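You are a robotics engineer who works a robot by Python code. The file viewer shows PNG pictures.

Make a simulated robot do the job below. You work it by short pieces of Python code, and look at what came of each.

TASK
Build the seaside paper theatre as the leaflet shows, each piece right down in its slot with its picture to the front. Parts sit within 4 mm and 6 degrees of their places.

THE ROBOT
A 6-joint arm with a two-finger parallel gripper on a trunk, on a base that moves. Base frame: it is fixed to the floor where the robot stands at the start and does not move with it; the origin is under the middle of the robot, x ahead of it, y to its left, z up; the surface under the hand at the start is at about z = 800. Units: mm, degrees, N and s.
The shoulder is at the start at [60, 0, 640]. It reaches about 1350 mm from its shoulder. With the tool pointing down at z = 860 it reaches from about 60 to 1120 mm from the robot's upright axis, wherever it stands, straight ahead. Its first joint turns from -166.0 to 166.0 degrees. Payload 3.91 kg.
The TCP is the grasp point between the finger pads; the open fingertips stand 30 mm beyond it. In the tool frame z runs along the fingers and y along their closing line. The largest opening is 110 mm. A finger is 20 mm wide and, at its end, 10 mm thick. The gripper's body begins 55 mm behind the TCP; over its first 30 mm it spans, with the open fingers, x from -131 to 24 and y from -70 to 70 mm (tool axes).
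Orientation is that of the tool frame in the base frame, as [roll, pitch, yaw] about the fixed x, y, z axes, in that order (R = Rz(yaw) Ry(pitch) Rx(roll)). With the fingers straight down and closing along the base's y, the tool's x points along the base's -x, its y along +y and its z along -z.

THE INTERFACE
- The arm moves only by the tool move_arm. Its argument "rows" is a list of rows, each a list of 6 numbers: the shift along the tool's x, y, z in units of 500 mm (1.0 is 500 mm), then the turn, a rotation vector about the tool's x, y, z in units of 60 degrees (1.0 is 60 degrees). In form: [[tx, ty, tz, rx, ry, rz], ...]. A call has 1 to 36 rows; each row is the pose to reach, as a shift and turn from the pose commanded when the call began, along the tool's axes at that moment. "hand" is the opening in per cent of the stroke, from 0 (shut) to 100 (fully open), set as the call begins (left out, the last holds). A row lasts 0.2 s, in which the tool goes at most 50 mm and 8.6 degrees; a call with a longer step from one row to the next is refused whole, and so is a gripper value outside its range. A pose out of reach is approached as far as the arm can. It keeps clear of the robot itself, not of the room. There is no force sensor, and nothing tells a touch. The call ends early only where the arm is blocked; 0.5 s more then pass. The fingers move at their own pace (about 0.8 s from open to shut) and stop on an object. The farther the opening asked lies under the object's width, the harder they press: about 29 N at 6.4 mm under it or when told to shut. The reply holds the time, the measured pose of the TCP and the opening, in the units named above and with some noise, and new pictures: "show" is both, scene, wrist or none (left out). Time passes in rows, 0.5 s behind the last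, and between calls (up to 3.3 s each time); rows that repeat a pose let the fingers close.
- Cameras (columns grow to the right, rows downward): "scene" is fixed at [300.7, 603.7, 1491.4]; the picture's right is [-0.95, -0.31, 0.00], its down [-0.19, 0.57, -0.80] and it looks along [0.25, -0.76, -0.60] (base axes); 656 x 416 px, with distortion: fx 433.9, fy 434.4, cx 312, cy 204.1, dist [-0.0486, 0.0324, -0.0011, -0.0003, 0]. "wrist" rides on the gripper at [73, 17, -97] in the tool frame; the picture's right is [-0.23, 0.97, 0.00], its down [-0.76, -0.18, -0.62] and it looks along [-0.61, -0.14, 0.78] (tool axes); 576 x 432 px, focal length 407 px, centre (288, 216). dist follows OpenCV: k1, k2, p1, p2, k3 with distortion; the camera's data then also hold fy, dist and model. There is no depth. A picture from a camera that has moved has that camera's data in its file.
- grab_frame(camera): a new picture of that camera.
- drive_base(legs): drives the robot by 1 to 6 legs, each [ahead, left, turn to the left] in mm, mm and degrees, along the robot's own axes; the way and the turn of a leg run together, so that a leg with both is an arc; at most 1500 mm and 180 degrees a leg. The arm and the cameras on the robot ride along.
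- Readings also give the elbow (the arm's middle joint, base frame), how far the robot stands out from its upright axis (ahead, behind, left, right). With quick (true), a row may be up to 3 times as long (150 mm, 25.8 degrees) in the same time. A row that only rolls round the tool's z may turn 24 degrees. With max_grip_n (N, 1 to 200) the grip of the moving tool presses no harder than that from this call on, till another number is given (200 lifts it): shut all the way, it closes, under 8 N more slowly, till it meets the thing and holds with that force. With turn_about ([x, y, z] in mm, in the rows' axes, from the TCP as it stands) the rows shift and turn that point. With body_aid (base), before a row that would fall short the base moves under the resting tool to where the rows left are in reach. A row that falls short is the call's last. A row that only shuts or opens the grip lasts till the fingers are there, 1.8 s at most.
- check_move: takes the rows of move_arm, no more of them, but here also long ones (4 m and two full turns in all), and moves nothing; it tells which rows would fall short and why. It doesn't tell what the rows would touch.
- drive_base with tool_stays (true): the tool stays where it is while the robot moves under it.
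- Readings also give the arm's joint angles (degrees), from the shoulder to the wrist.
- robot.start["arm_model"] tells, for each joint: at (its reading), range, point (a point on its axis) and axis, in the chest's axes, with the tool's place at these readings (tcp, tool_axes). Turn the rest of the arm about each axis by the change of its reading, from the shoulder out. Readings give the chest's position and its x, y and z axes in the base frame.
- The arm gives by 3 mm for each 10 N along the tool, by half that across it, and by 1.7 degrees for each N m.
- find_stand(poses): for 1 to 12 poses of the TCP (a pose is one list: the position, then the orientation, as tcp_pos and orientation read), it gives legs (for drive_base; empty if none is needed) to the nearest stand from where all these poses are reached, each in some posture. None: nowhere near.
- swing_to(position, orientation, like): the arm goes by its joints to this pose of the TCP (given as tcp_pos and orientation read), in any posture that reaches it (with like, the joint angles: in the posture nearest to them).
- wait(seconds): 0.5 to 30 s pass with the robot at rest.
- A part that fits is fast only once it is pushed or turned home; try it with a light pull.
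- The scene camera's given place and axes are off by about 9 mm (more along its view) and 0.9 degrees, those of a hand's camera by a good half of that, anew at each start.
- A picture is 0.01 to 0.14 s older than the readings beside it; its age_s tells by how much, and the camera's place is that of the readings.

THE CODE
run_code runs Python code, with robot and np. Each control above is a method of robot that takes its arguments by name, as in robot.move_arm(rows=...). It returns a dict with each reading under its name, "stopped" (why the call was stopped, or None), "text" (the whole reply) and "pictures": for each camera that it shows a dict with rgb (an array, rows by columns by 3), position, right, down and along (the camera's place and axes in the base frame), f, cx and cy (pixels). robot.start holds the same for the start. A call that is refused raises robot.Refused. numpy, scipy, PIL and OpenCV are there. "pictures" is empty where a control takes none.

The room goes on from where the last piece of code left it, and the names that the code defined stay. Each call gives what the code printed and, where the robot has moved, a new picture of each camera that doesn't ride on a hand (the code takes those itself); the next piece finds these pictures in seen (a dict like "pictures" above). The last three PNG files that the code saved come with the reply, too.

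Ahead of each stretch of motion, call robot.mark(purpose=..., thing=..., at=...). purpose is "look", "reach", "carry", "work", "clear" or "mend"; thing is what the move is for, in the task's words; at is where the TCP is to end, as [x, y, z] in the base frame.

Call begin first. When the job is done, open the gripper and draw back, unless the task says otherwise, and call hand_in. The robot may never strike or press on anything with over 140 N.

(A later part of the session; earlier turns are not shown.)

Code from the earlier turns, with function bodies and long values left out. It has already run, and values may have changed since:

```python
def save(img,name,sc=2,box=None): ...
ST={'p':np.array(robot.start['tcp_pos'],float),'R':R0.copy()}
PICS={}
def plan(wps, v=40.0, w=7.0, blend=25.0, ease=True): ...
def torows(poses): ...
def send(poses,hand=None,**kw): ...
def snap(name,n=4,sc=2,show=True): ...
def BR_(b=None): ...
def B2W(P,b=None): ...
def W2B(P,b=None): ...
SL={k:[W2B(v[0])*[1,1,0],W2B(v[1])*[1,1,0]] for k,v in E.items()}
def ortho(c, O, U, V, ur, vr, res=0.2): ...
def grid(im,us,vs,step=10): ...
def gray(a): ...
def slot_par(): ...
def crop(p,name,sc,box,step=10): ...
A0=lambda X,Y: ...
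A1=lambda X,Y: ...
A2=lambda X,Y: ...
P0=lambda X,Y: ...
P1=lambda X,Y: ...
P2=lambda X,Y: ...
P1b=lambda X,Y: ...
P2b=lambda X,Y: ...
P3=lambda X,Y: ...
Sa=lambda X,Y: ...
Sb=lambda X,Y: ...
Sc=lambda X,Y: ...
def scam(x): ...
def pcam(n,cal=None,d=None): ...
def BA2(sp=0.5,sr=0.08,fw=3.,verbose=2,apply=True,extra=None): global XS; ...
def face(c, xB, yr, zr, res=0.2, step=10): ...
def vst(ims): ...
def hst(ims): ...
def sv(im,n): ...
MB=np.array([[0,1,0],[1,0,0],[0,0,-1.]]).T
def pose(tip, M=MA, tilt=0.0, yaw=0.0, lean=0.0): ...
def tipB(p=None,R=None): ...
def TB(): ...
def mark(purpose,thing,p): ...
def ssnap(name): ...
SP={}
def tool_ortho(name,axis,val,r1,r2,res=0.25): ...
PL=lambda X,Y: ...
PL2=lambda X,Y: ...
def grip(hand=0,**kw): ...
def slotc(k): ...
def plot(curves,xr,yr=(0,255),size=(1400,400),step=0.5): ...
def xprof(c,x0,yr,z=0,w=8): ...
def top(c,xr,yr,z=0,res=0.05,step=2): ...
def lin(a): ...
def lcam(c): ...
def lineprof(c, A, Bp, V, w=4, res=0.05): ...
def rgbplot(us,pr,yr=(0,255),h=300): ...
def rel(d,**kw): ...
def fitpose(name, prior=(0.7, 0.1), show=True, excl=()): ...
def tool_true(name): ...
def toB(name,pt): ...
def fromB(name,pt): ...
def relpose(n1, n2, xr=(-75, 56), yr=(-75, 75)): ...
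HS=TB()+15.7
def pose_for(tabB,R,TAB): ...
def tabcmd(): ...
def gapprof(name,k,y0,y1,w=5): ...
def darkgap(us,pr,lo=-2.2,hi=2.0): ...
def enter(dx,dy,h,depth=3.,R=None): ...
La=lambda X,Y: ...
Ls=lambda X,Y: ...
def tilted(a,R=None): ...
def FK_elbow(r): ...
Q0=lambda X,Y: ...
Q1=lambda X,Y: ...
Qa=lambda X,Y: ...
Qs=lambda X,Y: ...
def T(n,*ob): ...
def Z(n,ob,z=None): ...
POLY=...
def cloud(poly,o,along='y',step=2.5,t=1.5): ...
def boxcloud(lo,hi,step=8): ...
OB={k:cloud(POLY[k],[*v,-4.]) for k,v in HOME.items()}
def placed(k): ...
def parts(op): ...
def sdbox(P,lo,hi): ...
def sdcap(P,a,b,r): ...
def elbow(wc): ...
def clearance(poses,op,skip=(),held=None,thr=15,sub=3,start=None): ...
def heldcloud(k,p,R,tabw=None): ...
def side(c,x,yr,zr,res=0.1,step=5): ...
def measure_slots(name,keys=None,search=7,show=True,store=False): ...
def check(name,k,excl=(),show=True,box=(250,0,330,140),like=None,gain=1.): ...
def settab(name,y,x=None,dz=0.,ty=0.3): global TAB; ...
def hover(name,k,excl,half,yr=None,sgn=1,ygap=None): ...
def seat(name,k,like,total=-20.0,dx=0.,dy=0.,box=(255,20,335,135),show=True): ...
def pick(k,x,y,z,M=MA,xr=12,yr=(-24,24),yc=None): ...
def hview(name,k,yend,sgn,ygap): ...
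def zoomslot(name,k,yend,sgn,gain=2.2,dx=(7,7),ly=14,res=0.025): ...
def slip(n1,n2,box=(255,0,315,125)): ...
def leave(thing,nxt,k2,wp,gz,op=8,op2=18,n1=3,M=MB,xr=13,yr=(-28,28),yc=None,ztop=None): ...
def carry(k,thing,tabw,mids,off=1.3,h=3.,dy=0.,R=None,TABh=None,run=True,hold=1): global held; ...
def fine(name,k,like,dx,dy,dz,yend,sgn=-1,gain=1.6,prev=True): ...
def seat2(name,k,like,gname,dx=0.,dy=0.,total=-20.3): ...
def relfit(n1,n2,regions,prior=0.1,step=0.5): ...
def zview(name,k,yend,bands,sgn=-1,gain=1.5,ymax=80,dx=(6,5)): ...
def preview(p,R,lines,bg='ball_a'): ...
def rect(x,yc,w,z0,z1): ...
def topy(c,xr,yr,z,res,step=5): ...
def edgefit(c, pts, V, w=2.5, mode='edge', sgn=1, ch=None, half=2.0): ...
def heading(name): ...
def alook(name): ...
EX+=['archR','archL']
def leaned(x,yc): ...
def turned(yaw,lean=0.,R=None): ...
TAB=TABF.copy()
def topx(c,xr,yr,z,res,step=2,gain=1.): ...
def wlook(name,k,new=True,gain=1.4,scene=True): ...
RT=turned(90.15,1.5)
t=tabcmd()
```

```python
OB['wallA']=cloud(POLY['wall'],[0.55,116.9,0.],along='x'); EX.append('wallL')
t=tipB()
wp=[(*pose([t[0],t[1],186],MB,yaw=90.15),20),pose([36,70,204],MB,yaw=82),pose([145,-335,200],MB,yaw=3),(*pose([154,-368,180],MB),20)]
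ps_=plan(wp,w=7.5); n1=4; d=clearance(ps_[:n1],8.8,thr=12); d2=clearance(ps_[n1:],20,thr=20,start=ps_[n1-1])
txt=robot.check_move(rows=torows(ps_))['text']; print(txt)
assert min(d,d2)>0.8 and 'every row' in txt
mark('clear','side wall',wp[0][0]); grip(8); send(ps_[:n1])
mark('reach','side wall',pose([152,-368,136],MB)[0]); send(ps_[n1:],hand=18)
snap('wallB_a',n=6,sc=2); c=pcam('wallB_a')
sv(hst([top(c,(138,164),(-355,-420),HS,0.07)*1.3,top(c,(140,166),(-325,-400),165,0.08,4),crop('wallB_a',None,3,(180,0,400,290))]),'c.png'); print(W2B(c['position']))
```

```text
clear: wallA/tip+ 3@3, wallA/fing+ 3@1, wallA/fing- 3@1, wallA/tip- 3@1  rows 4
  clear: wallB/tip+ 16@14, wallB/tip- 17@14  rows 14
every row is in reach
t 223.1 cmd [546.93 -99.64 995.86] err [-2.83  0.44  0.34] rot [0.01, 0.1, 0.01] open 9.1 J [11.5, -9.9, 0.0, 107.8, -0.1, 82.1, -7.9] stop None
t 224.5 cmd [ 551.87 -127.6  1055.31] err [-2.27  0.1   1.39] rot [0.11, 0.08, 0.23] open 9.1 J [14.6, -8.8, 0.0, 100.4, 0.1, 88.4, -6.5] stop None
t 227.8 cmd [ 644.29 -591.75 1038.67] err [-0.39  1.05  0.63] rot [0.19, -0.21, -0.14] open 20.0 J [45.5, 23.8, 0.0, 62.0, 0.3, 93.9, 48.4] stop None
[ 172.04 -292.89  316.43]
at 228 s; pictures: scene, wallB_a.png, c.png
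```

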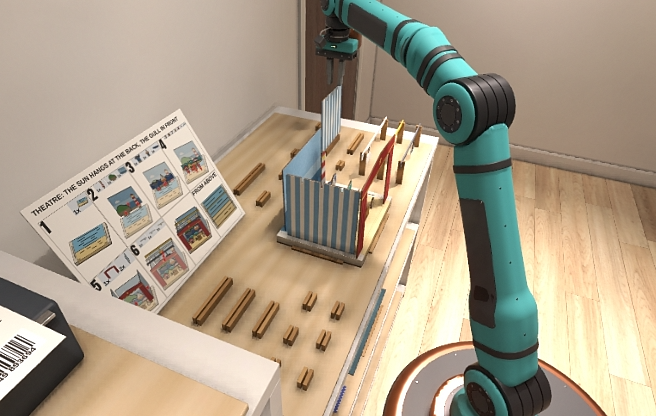

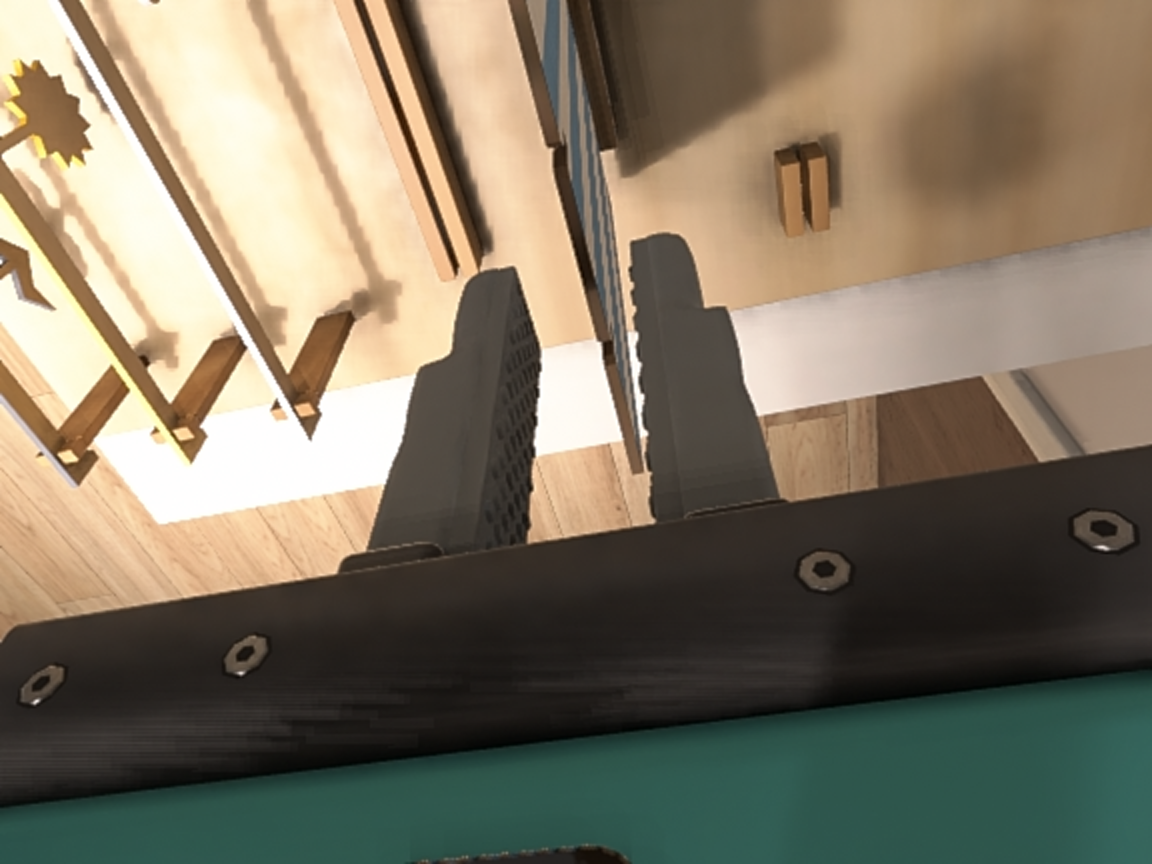

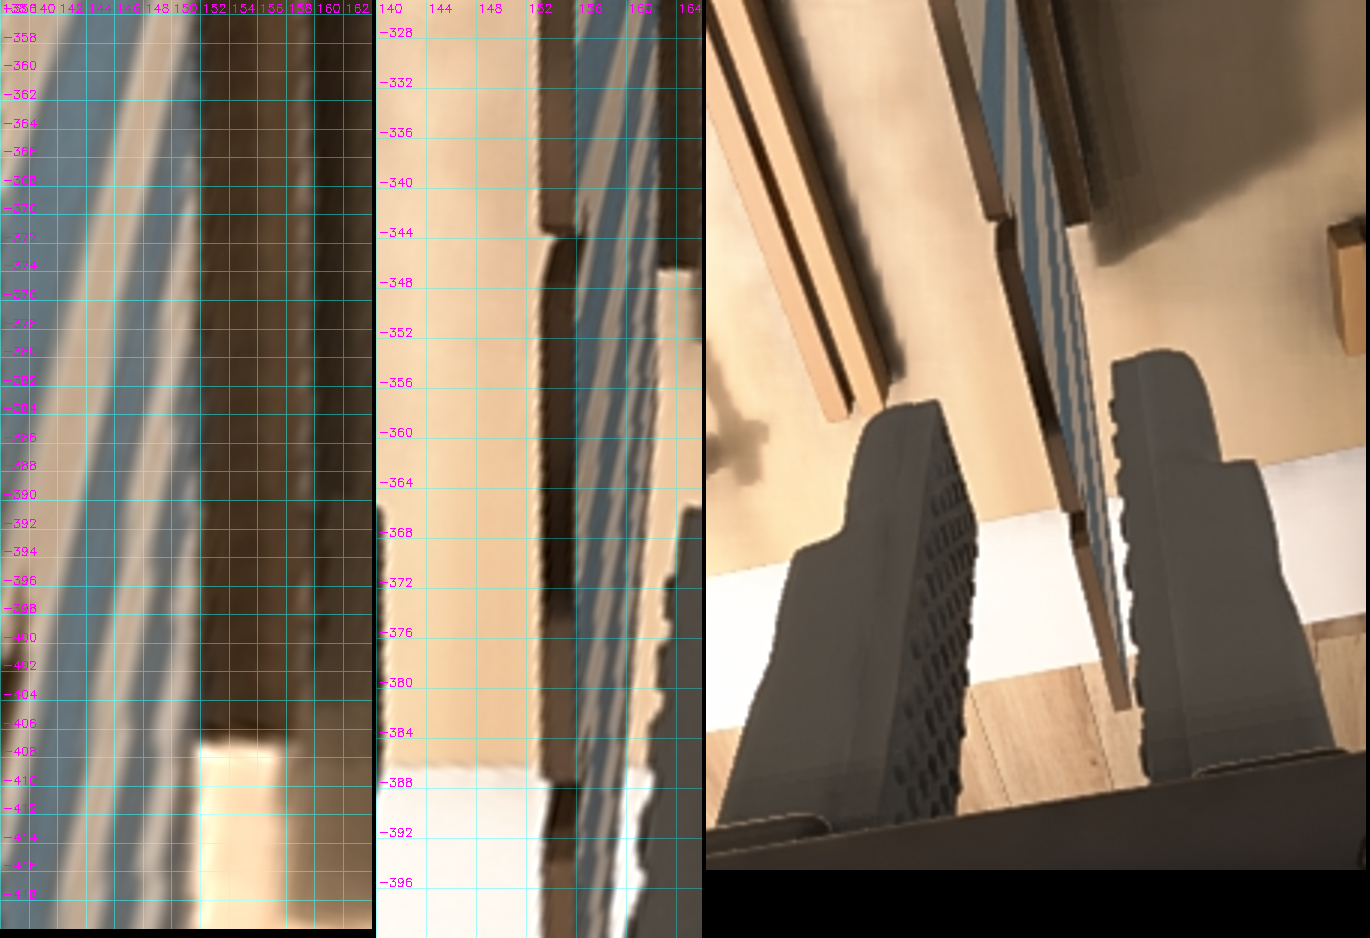

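```python
ps_=plan([(*pose([153,-368.5,164],MB),18),(*pose([150.4,-368.5,136],MB),20)]); d=clearance(ps_,20,thr=15,skip=('wallB',)); assert d>2
send(ps_); grip(0)
snap('wallB_g',n=8,show=False); c=pcam('wallB_g'); ssnap('wallB_g')
sv(hst([top(c,(138,164),(-365,-425),HS,0.065)*1.3,crop('wallB_g',None,6,(250,0,330,146)),crop('wallA_g',None,6,(250,0,330,146))]),'c.png'); print(W2B(c['position']))
```

```text
clear: all > 15  rows 4
t 229.1 cmd [ 640.66 -592.01  994.67] err [-2.26 -0.39  1.53] rot [0.19, -0.21, 0.06] open 20.0 J [45.8, 23.1, 0.0, 67.8, 0.3, 89.0, 48.0] stop None
t 229.6 cmd [ 640.66 -592.01  994.67] err [-1.76 -0.49  1.33] rot [0.19, -0.11, 0.06] open 2.5 J [45.8, 23.2, 0.0, 67.6, 0.2, 89.1, 48.0] stop None
[ 168.44 -293.39  272.43]
at 230 s; pictures: scene, c.png
```

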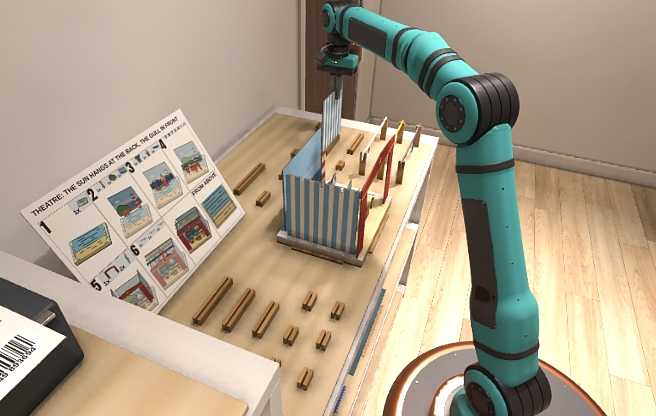

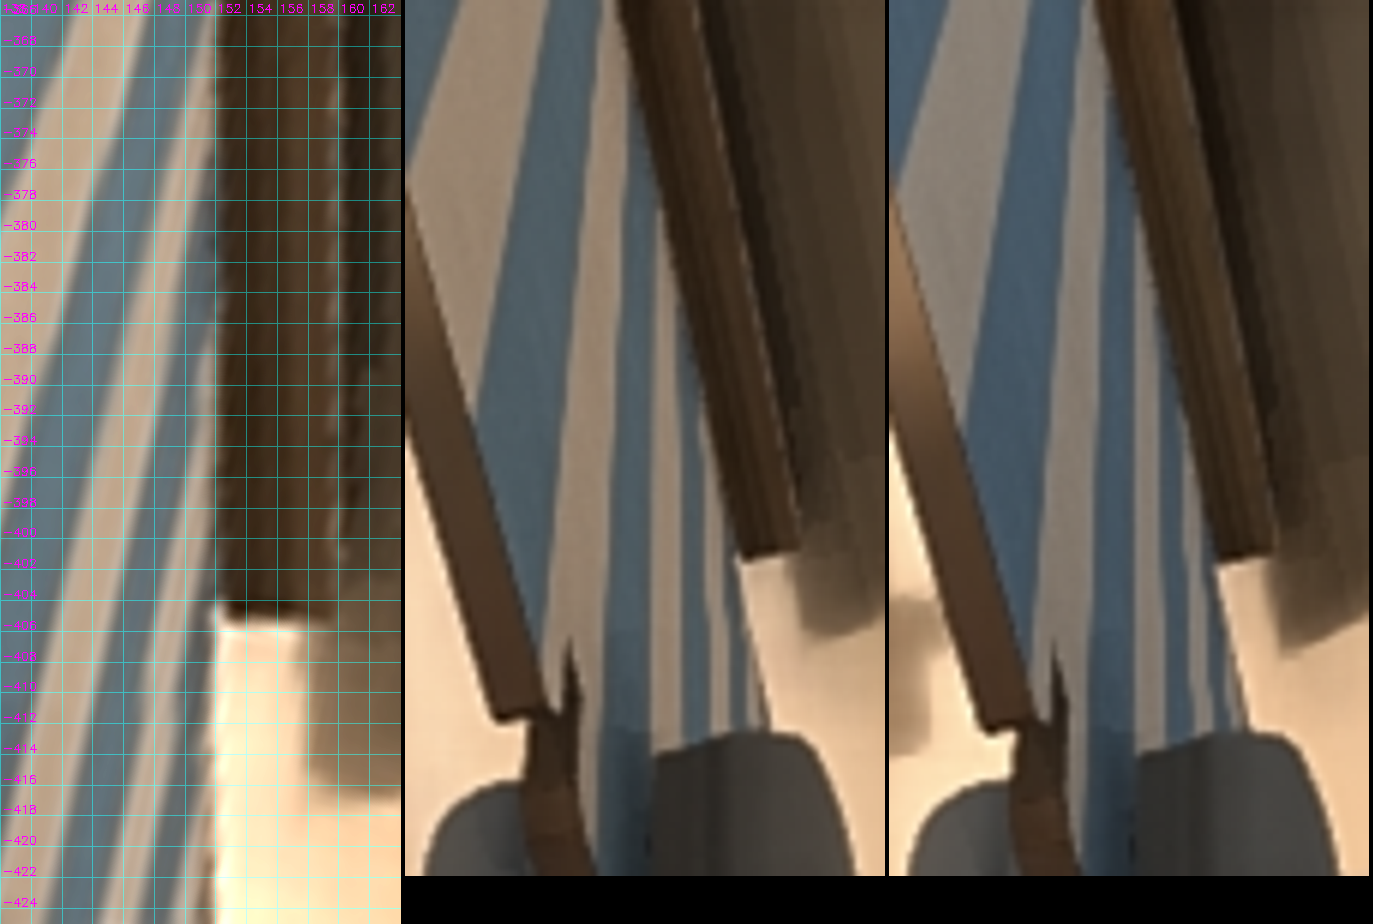

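```python
settab('wallB_g',-345.6); TABC=TAB.copy(); TABF=TAB+[-59.5,0,0]
R0_=ST['R'].copy(); RW=turned(90.05); RT=turned(90.05,1.5)
P=np.vstack([cloud(POLY['wall'],[150.4,-345.6,-4.]),cloud([(-59.5,-17.5),(59.5,-17.5),(59.5,0),(-59.5,0)],[150.4,-345.6,-4.])]); held=(B2W(P)-ST['p'])@ST['R']
t=tabcmd(); s=slotc('wallR'); xe=SL['wallR'][1][0]
wp=[(*pose_for(t+[0,0,24],R0_,TABC),16),(*pose_for([128,-322,52],turned(12),TABC),30),pose_for([62,-245,76],turned(52),TABC),pose_for([12,-170,62],turned(86,0.8),TABC),(*pose_for([1,-132,28],RT,TABC),25),(*pose_for([xe-1.5,s[1]-1.5,9],RT,TABF),12),(*pose_for([xe-1.5,s[1]-0.8,3.8],RT,TABF),2.5)]
ps_=plan(wp,w=7.5); d=clearance(ps_,3,skip=('wallB','table'),held=held,thr=25)
txt=robot.check_move(rows=torows(ps_))['text']; print(txt,len(ps_))
assert d>2 and 'every row' in txt
mark('carry','side wall',pose_for([s[0],s[1],-17.5],RW,TABC)[0]); send(ps_)
TAB=TABF.copy()
wlook('wallB_h','wallR',scene=False,gain=1.2); save(PICS['wallB_h']['rgb'],'a.png',2)
```

```text
TAB [ 22.9    0.3  187.39]
  clear: base/held 4@21, arch/held 8@19, dune/held 9@21, waveG/held 9@21, waveB/held 9@21, sky/held 10@21, cloud/held 19@11, postcloud/held 24@9  rows 21
every row is in reach 21
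t 234.2 cmd [ 534.39 -334.   1020.76] err [-2.49  1.3   0.44] rot [0.01, 0.1, 0.01] open 2.7 J [35.0, -1.6, 0.0, 96.9, -0.9, 85.9, -31.2] stop None
cam [ -44.9  -100.05  300.44] corner cmd [  59.1  -117.69    3.8 ]
at 234 s; pictures: scene, c.png, a.png
```

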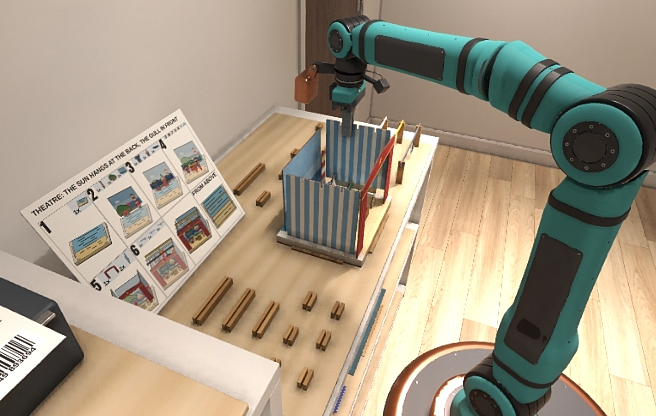

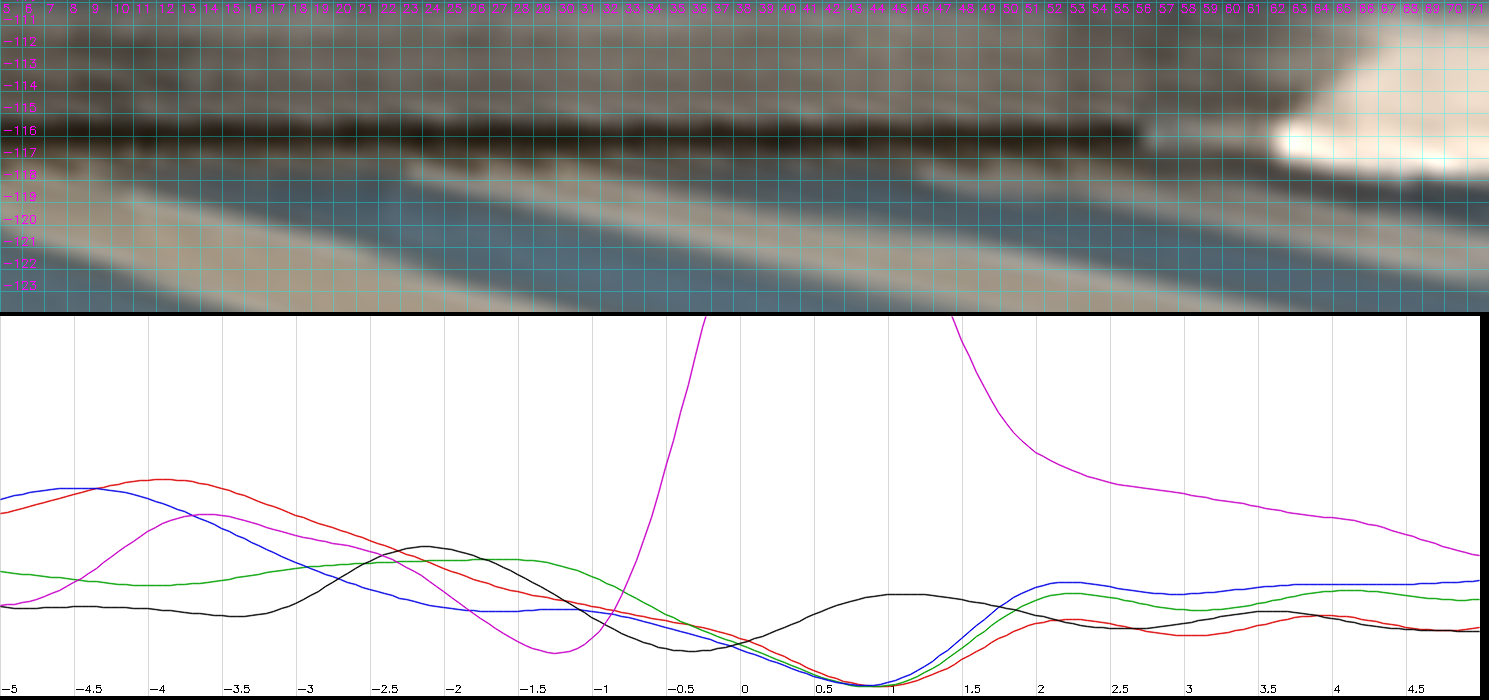

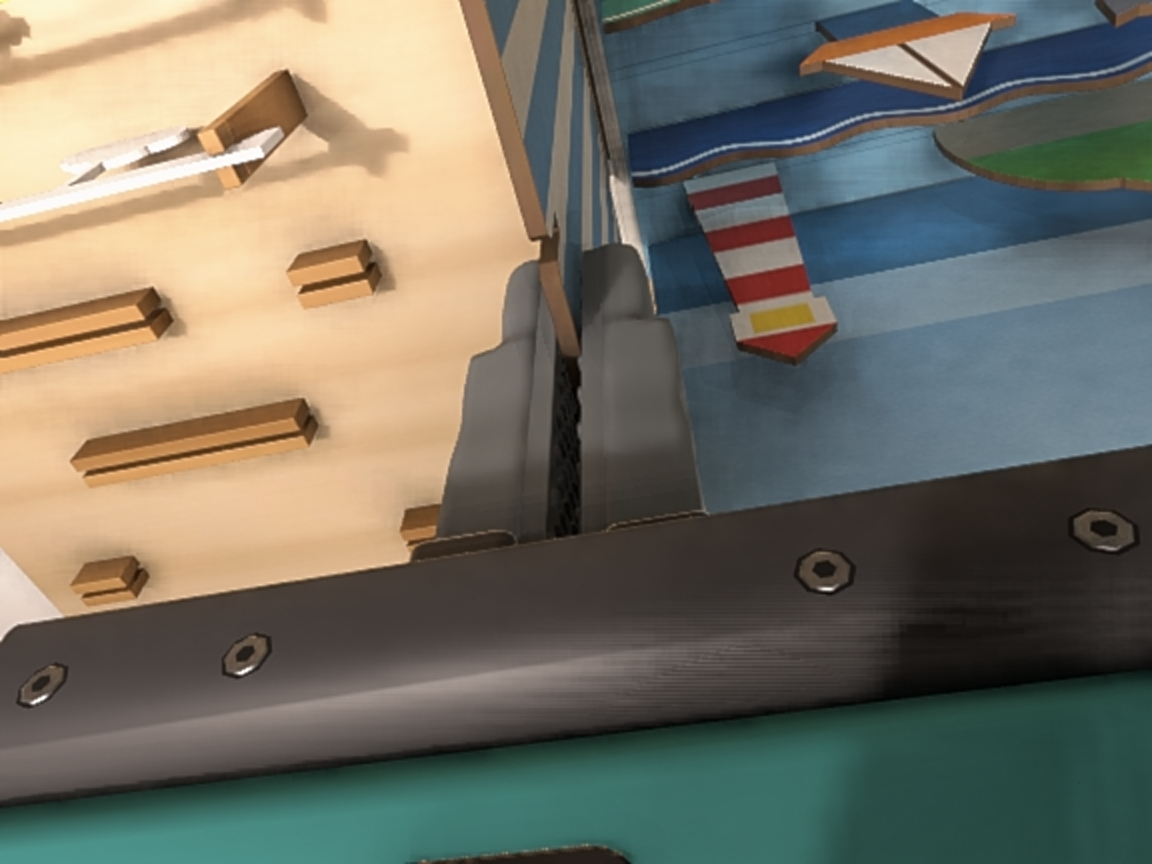

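```python
t=tabcmd()
send([pose_for([t[0]+1.0*f,t[1]+0.9*f,z],RT,TAB) for f,z in ((0.7,3.1),(1,2.2),(1,1.3),(1,0.3),(1,-0.9),(1,-2.2))])
wlook('wallB_h2','wallR',scene=False,gain=1.2)
def wtop(names):
    ims=[]
    for n in names:
        im,us,vs=ortho(SP[n],B2W([0,-116.9+1.5,0]),BR_()[:,0],[0,0,1.],(95,-95),(200,160),0.125); ims.append(grid(im*1.2,us,vs,5))
    sv(vst(ims),'a.png')
wtop(['wallB_h','wallB_h2'])
```

```text
t 235.7 cmd [ 535.44 -333.17 1014.76] err [-1.24  0.17  1.64] rot [-0.0, 0.0, 0.01] open 2.7 J [34.9, -1.4, 0.0, 97.3, -0.9, 85.3, -31.1] stop None
cam [-43.9  -99.15 294.44] corner cmd [  60.1  -116.79   -2.2 ]
at 236 s; pictures: scene, c.png, a.png
```

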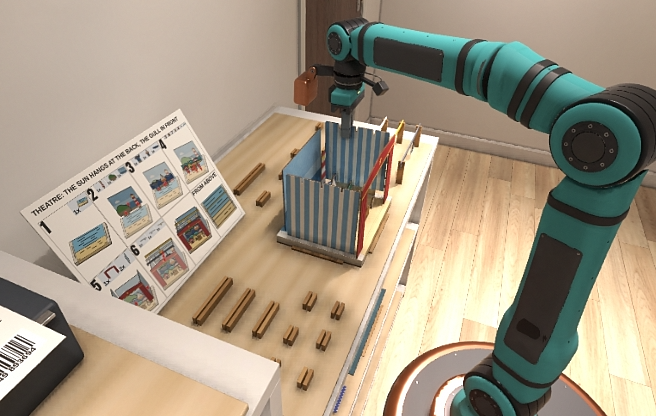

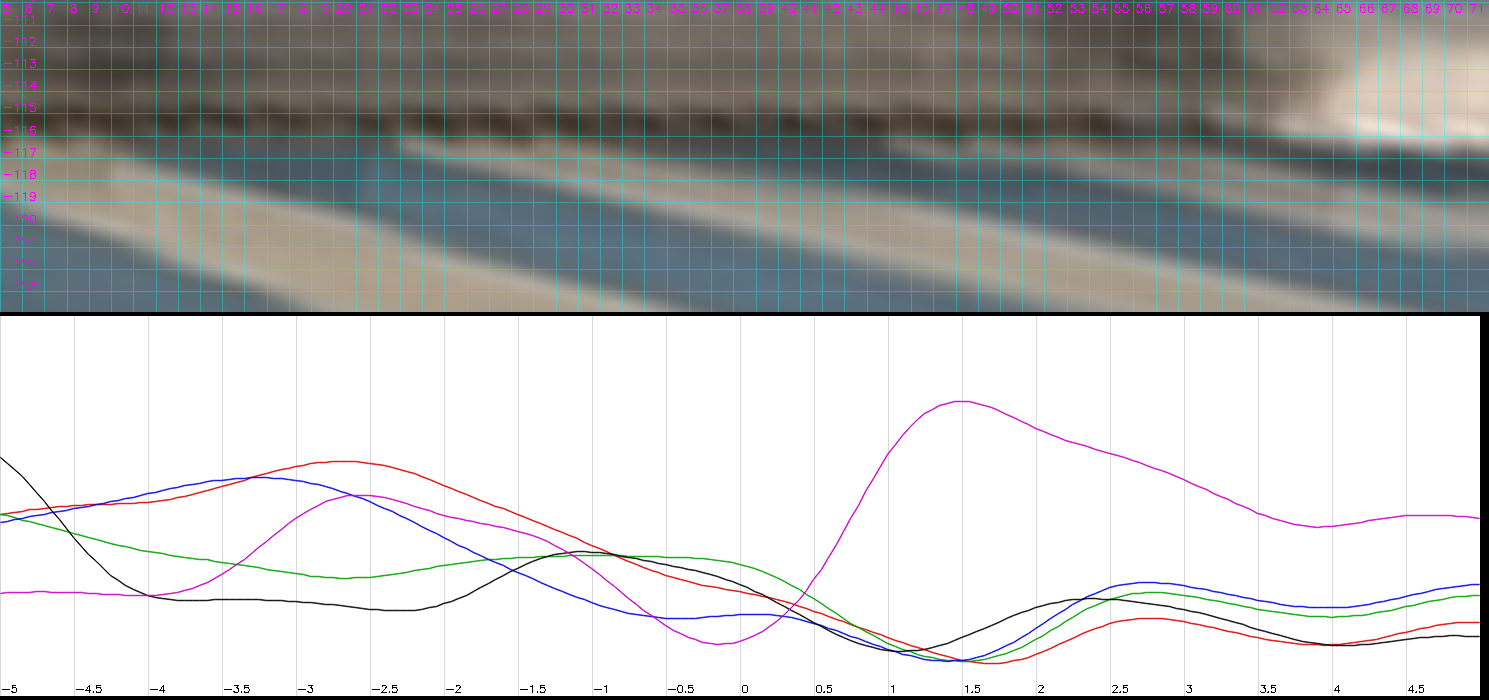

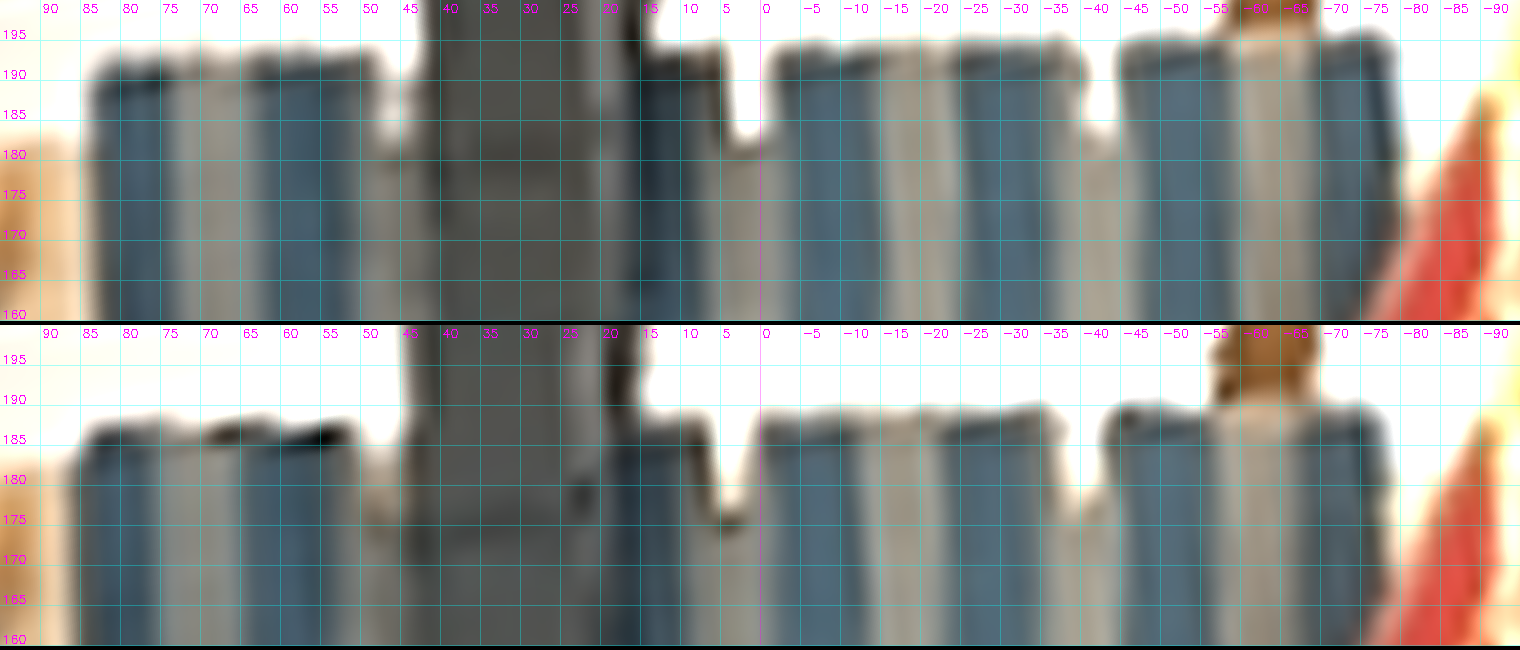

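```python
t=tabcmd()
send([pose_for([t[0]+dx,t[1],z],turned(90.05,a),TAB) for dx,z,a in ((0.8,-2.3,1.5),(1.7,-2.4,1.5),(2.0,-2.5,1.35),(2.0,-2.8,0.9),(1.9,-3.2,0.4),(1.7,-4.0,0.))])
wlook('wallB_h3','wallR',scene=False,gain=1.2); wtop(['wallB_h2','wallB_h3']); sv(slip('wallB_h2','wallB_h3',(225,0,335,140)),'b.png')
```

```text
t 237.4 cmd [ 532.23 -332.96 1012.06] err [-2.03  0.96  1.34] rot [-0.28, 0.32, -0.09] open 2.7 J [35.2, -2.2, 0.0, 98.5, -0.2, 83.6, -31.5] stop None
cam [-49.93 -99.15 289.82] corner cmd [  61.8  -116.79   -4.  ]
at 237 s; pictures: scene, c.png, a.png, b.png
```

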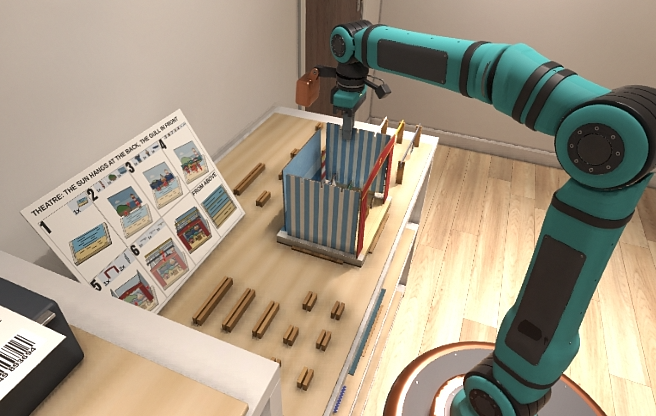

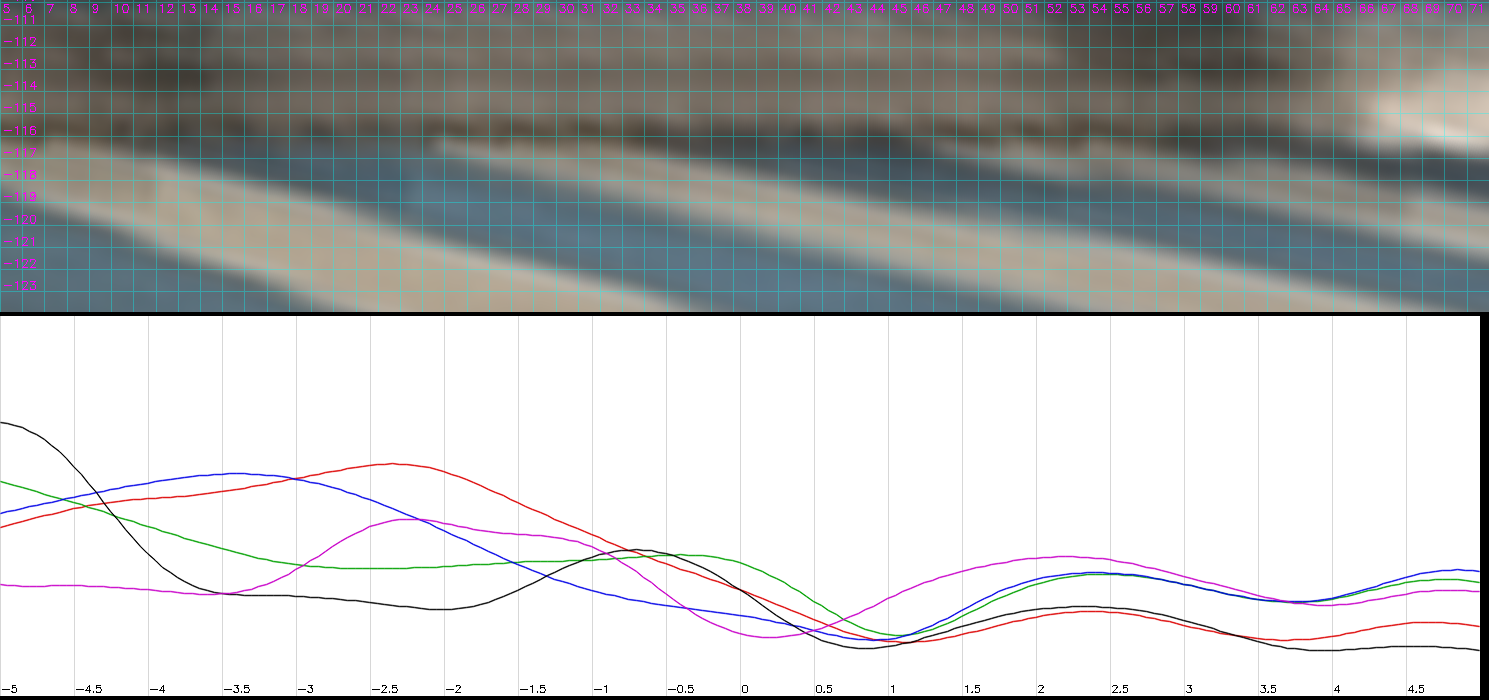

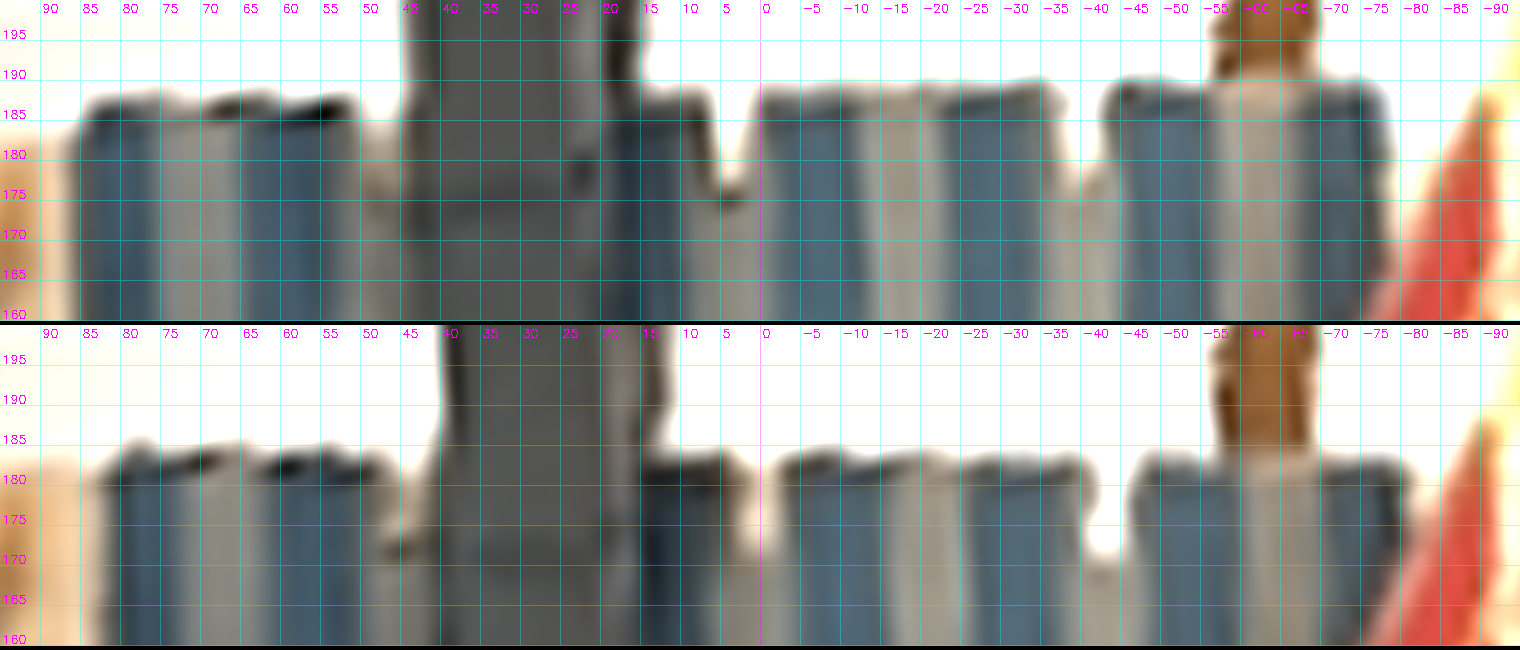

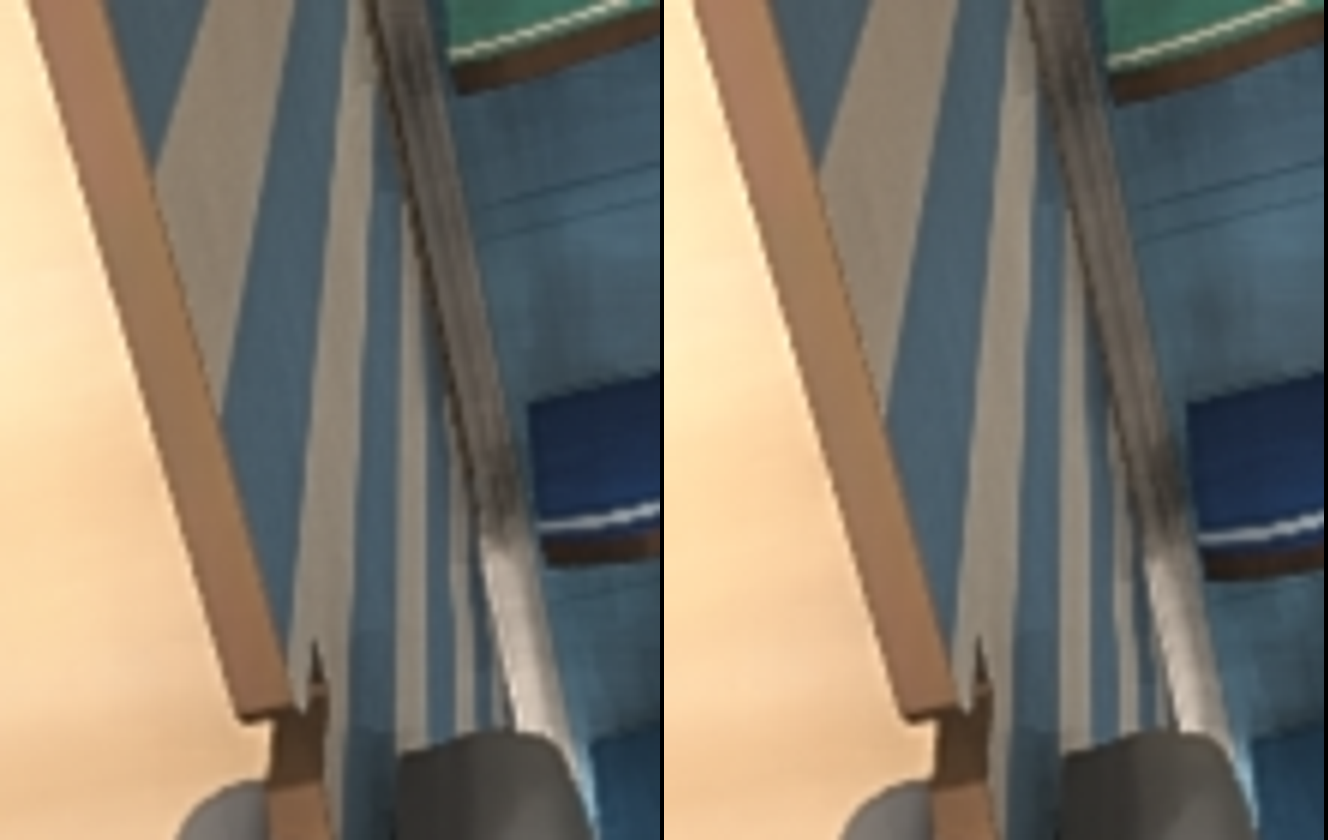

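```python
t=tabcmd(); rel([-0.4,0,-20.0-t[2]],v=6)
wlook('wallB_h4','wallR',scene=False,gain=1.3); sv(slip('wallB_h3','wallB_h4',(225,0,335,140)),'b.png'); print(tipB())
ims=[]
for y in (-116.9,116.9):
    im,us,vs=ortho(SP['wallB_h4'],B2W([0,y+1.5,0]),BR_()[:,0],[0,0,1.],(95,-95),(185,145),0.125); ims.append(grid(im*1.2,us,vs,5))
sv(vst(ims),'a.png')
```

```text
t 238.6 cmd [ 531.83 -332.93  996.06] err [-1.53  1.23  2.94] rot [-0.28, 0.32, -0.09] open 2.7 J [35.2, -2.2, 0.0, 99.9, -0.2, 82.2, -31.5] stop None
cam [-50.33 -99.15 273.82] corner cmd [  61.4  -116.79  -20.  ]
[  24.8  -117.13  137.39]
at 239 s; pictures: scene, c.png, b.png, a.png
```

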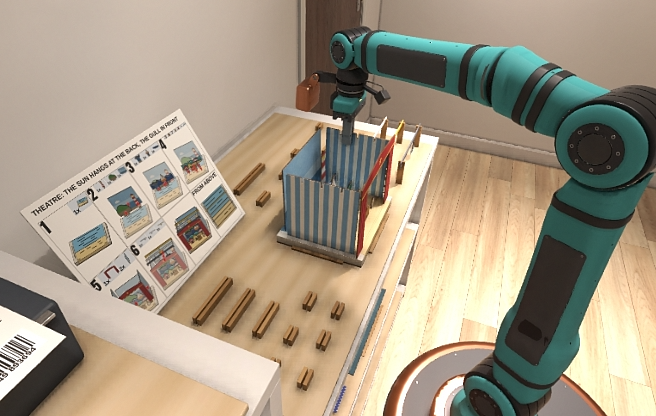

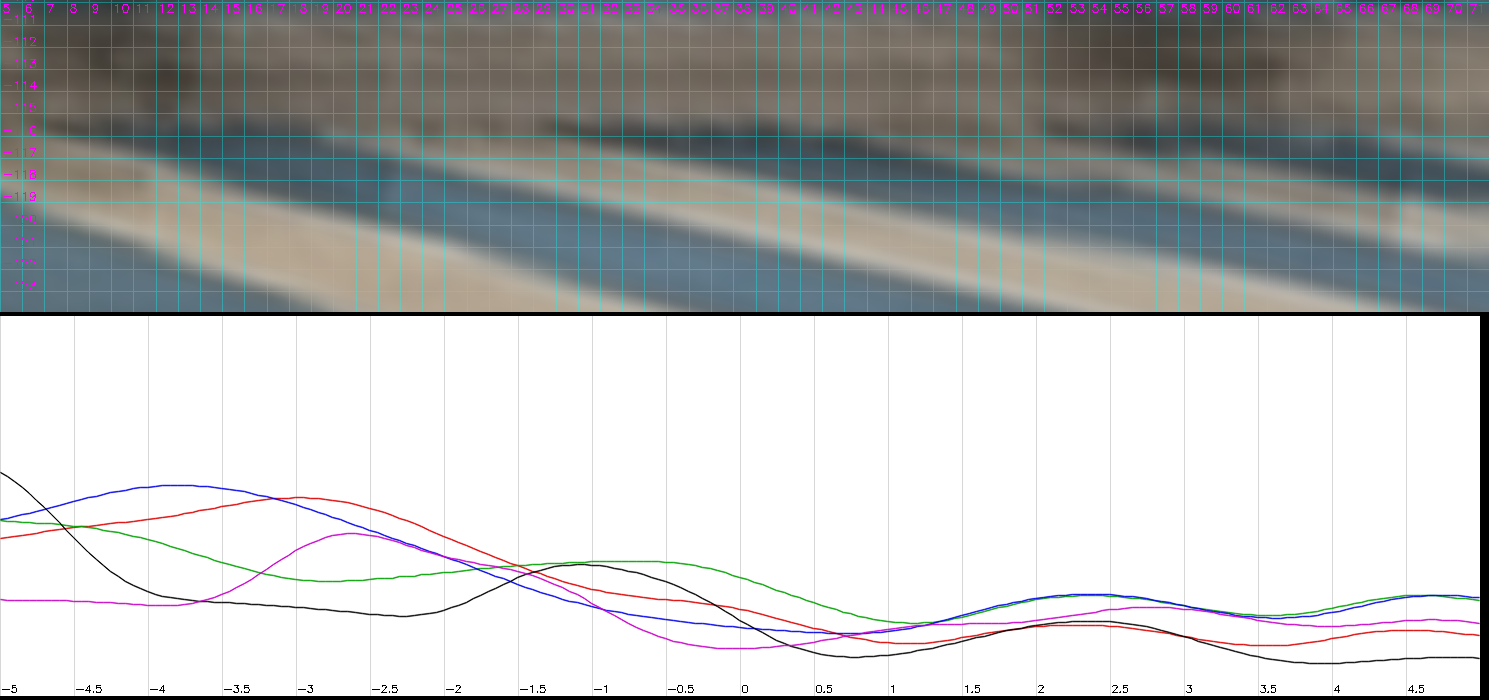

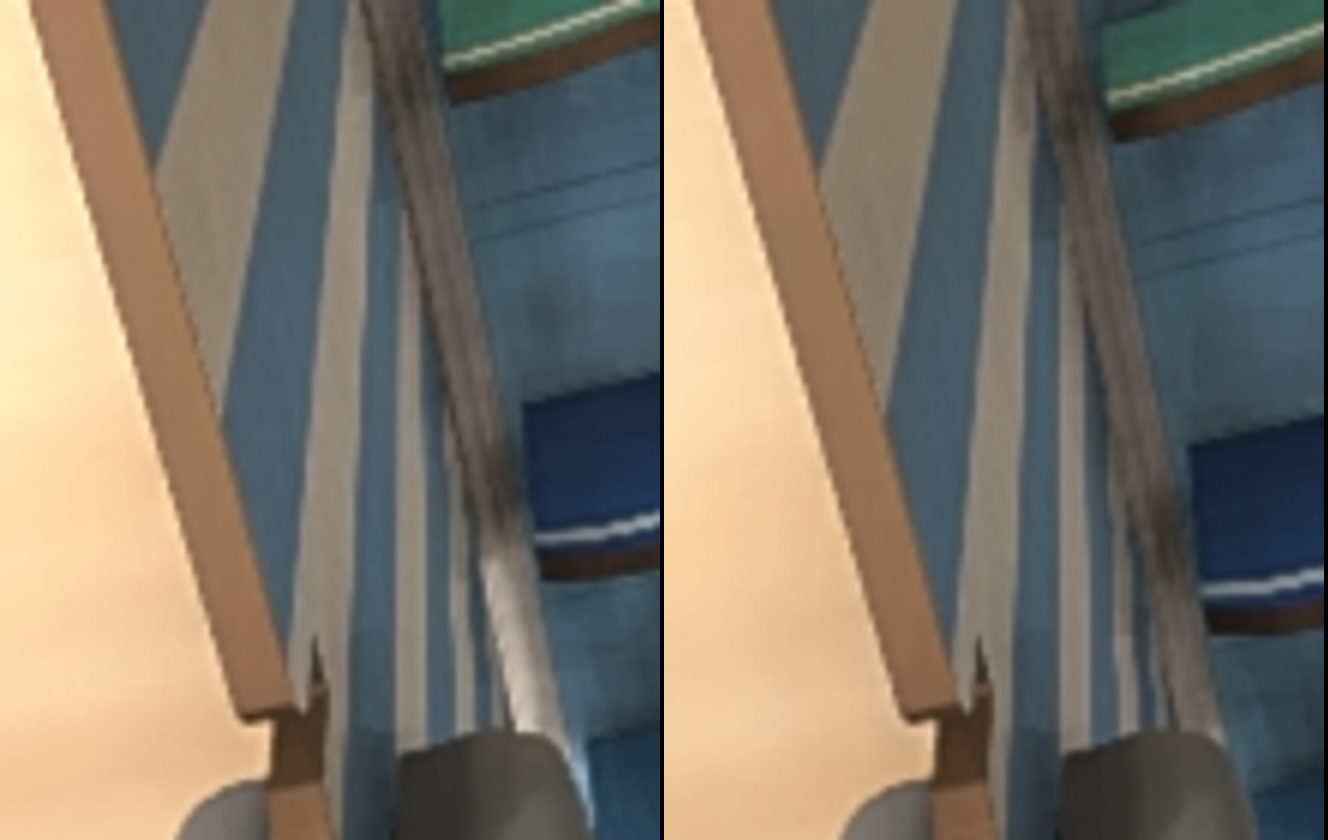

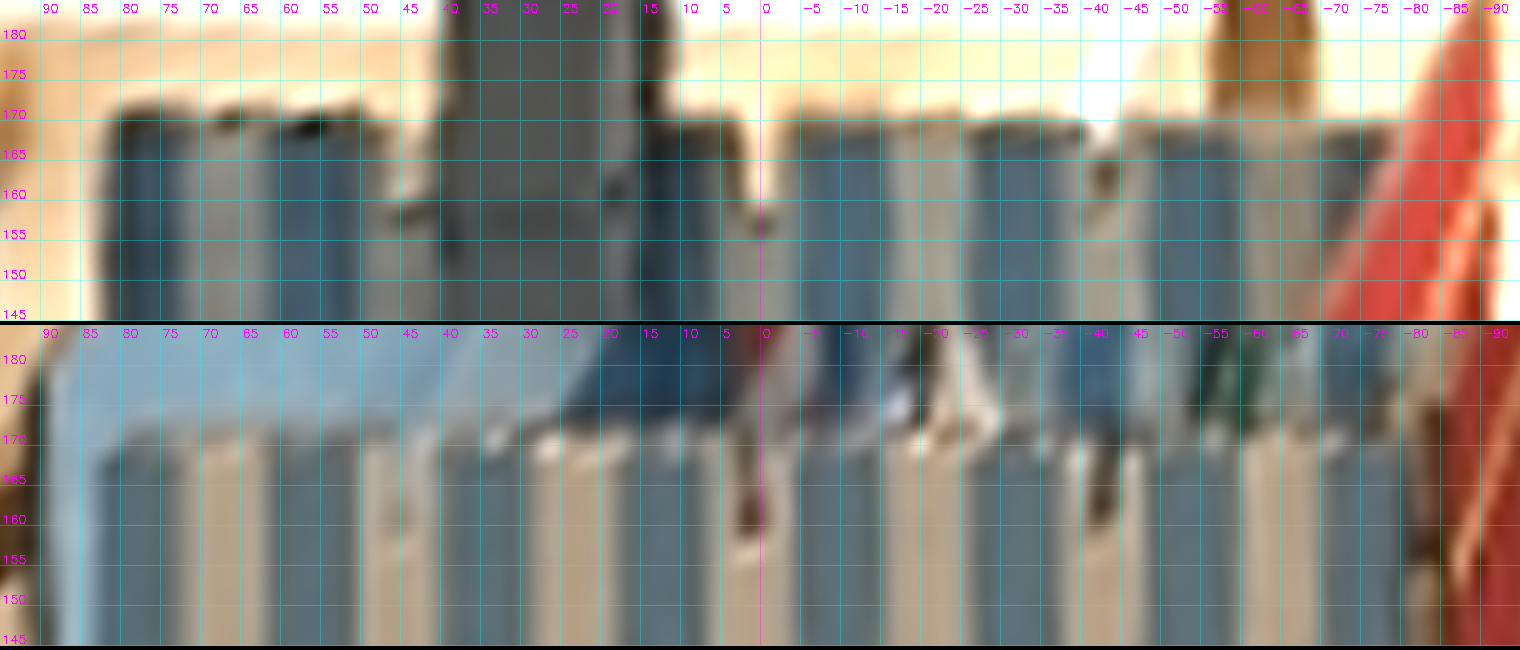

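```python
OB['wallB']=cloud(POLY['wall'],[0.55,-116.9,0.],along='x'); EX.append('wallR')
ims=[]
for n,x in (('wallB_a',12.5),('wallB_a',-42.5),('arch_w',-42.5),('wallA_a',-97.5),('wallB_h',9.5)):
    ims.append(side(pcam(n),x,(-205,-485),(62,-22),0.2,5))
sv(vst(ims[:3]),'a.png'); sv(vst(ims[3:]),'c.png')
```

```text
at 239 s; pictures: a.png, c.png
```

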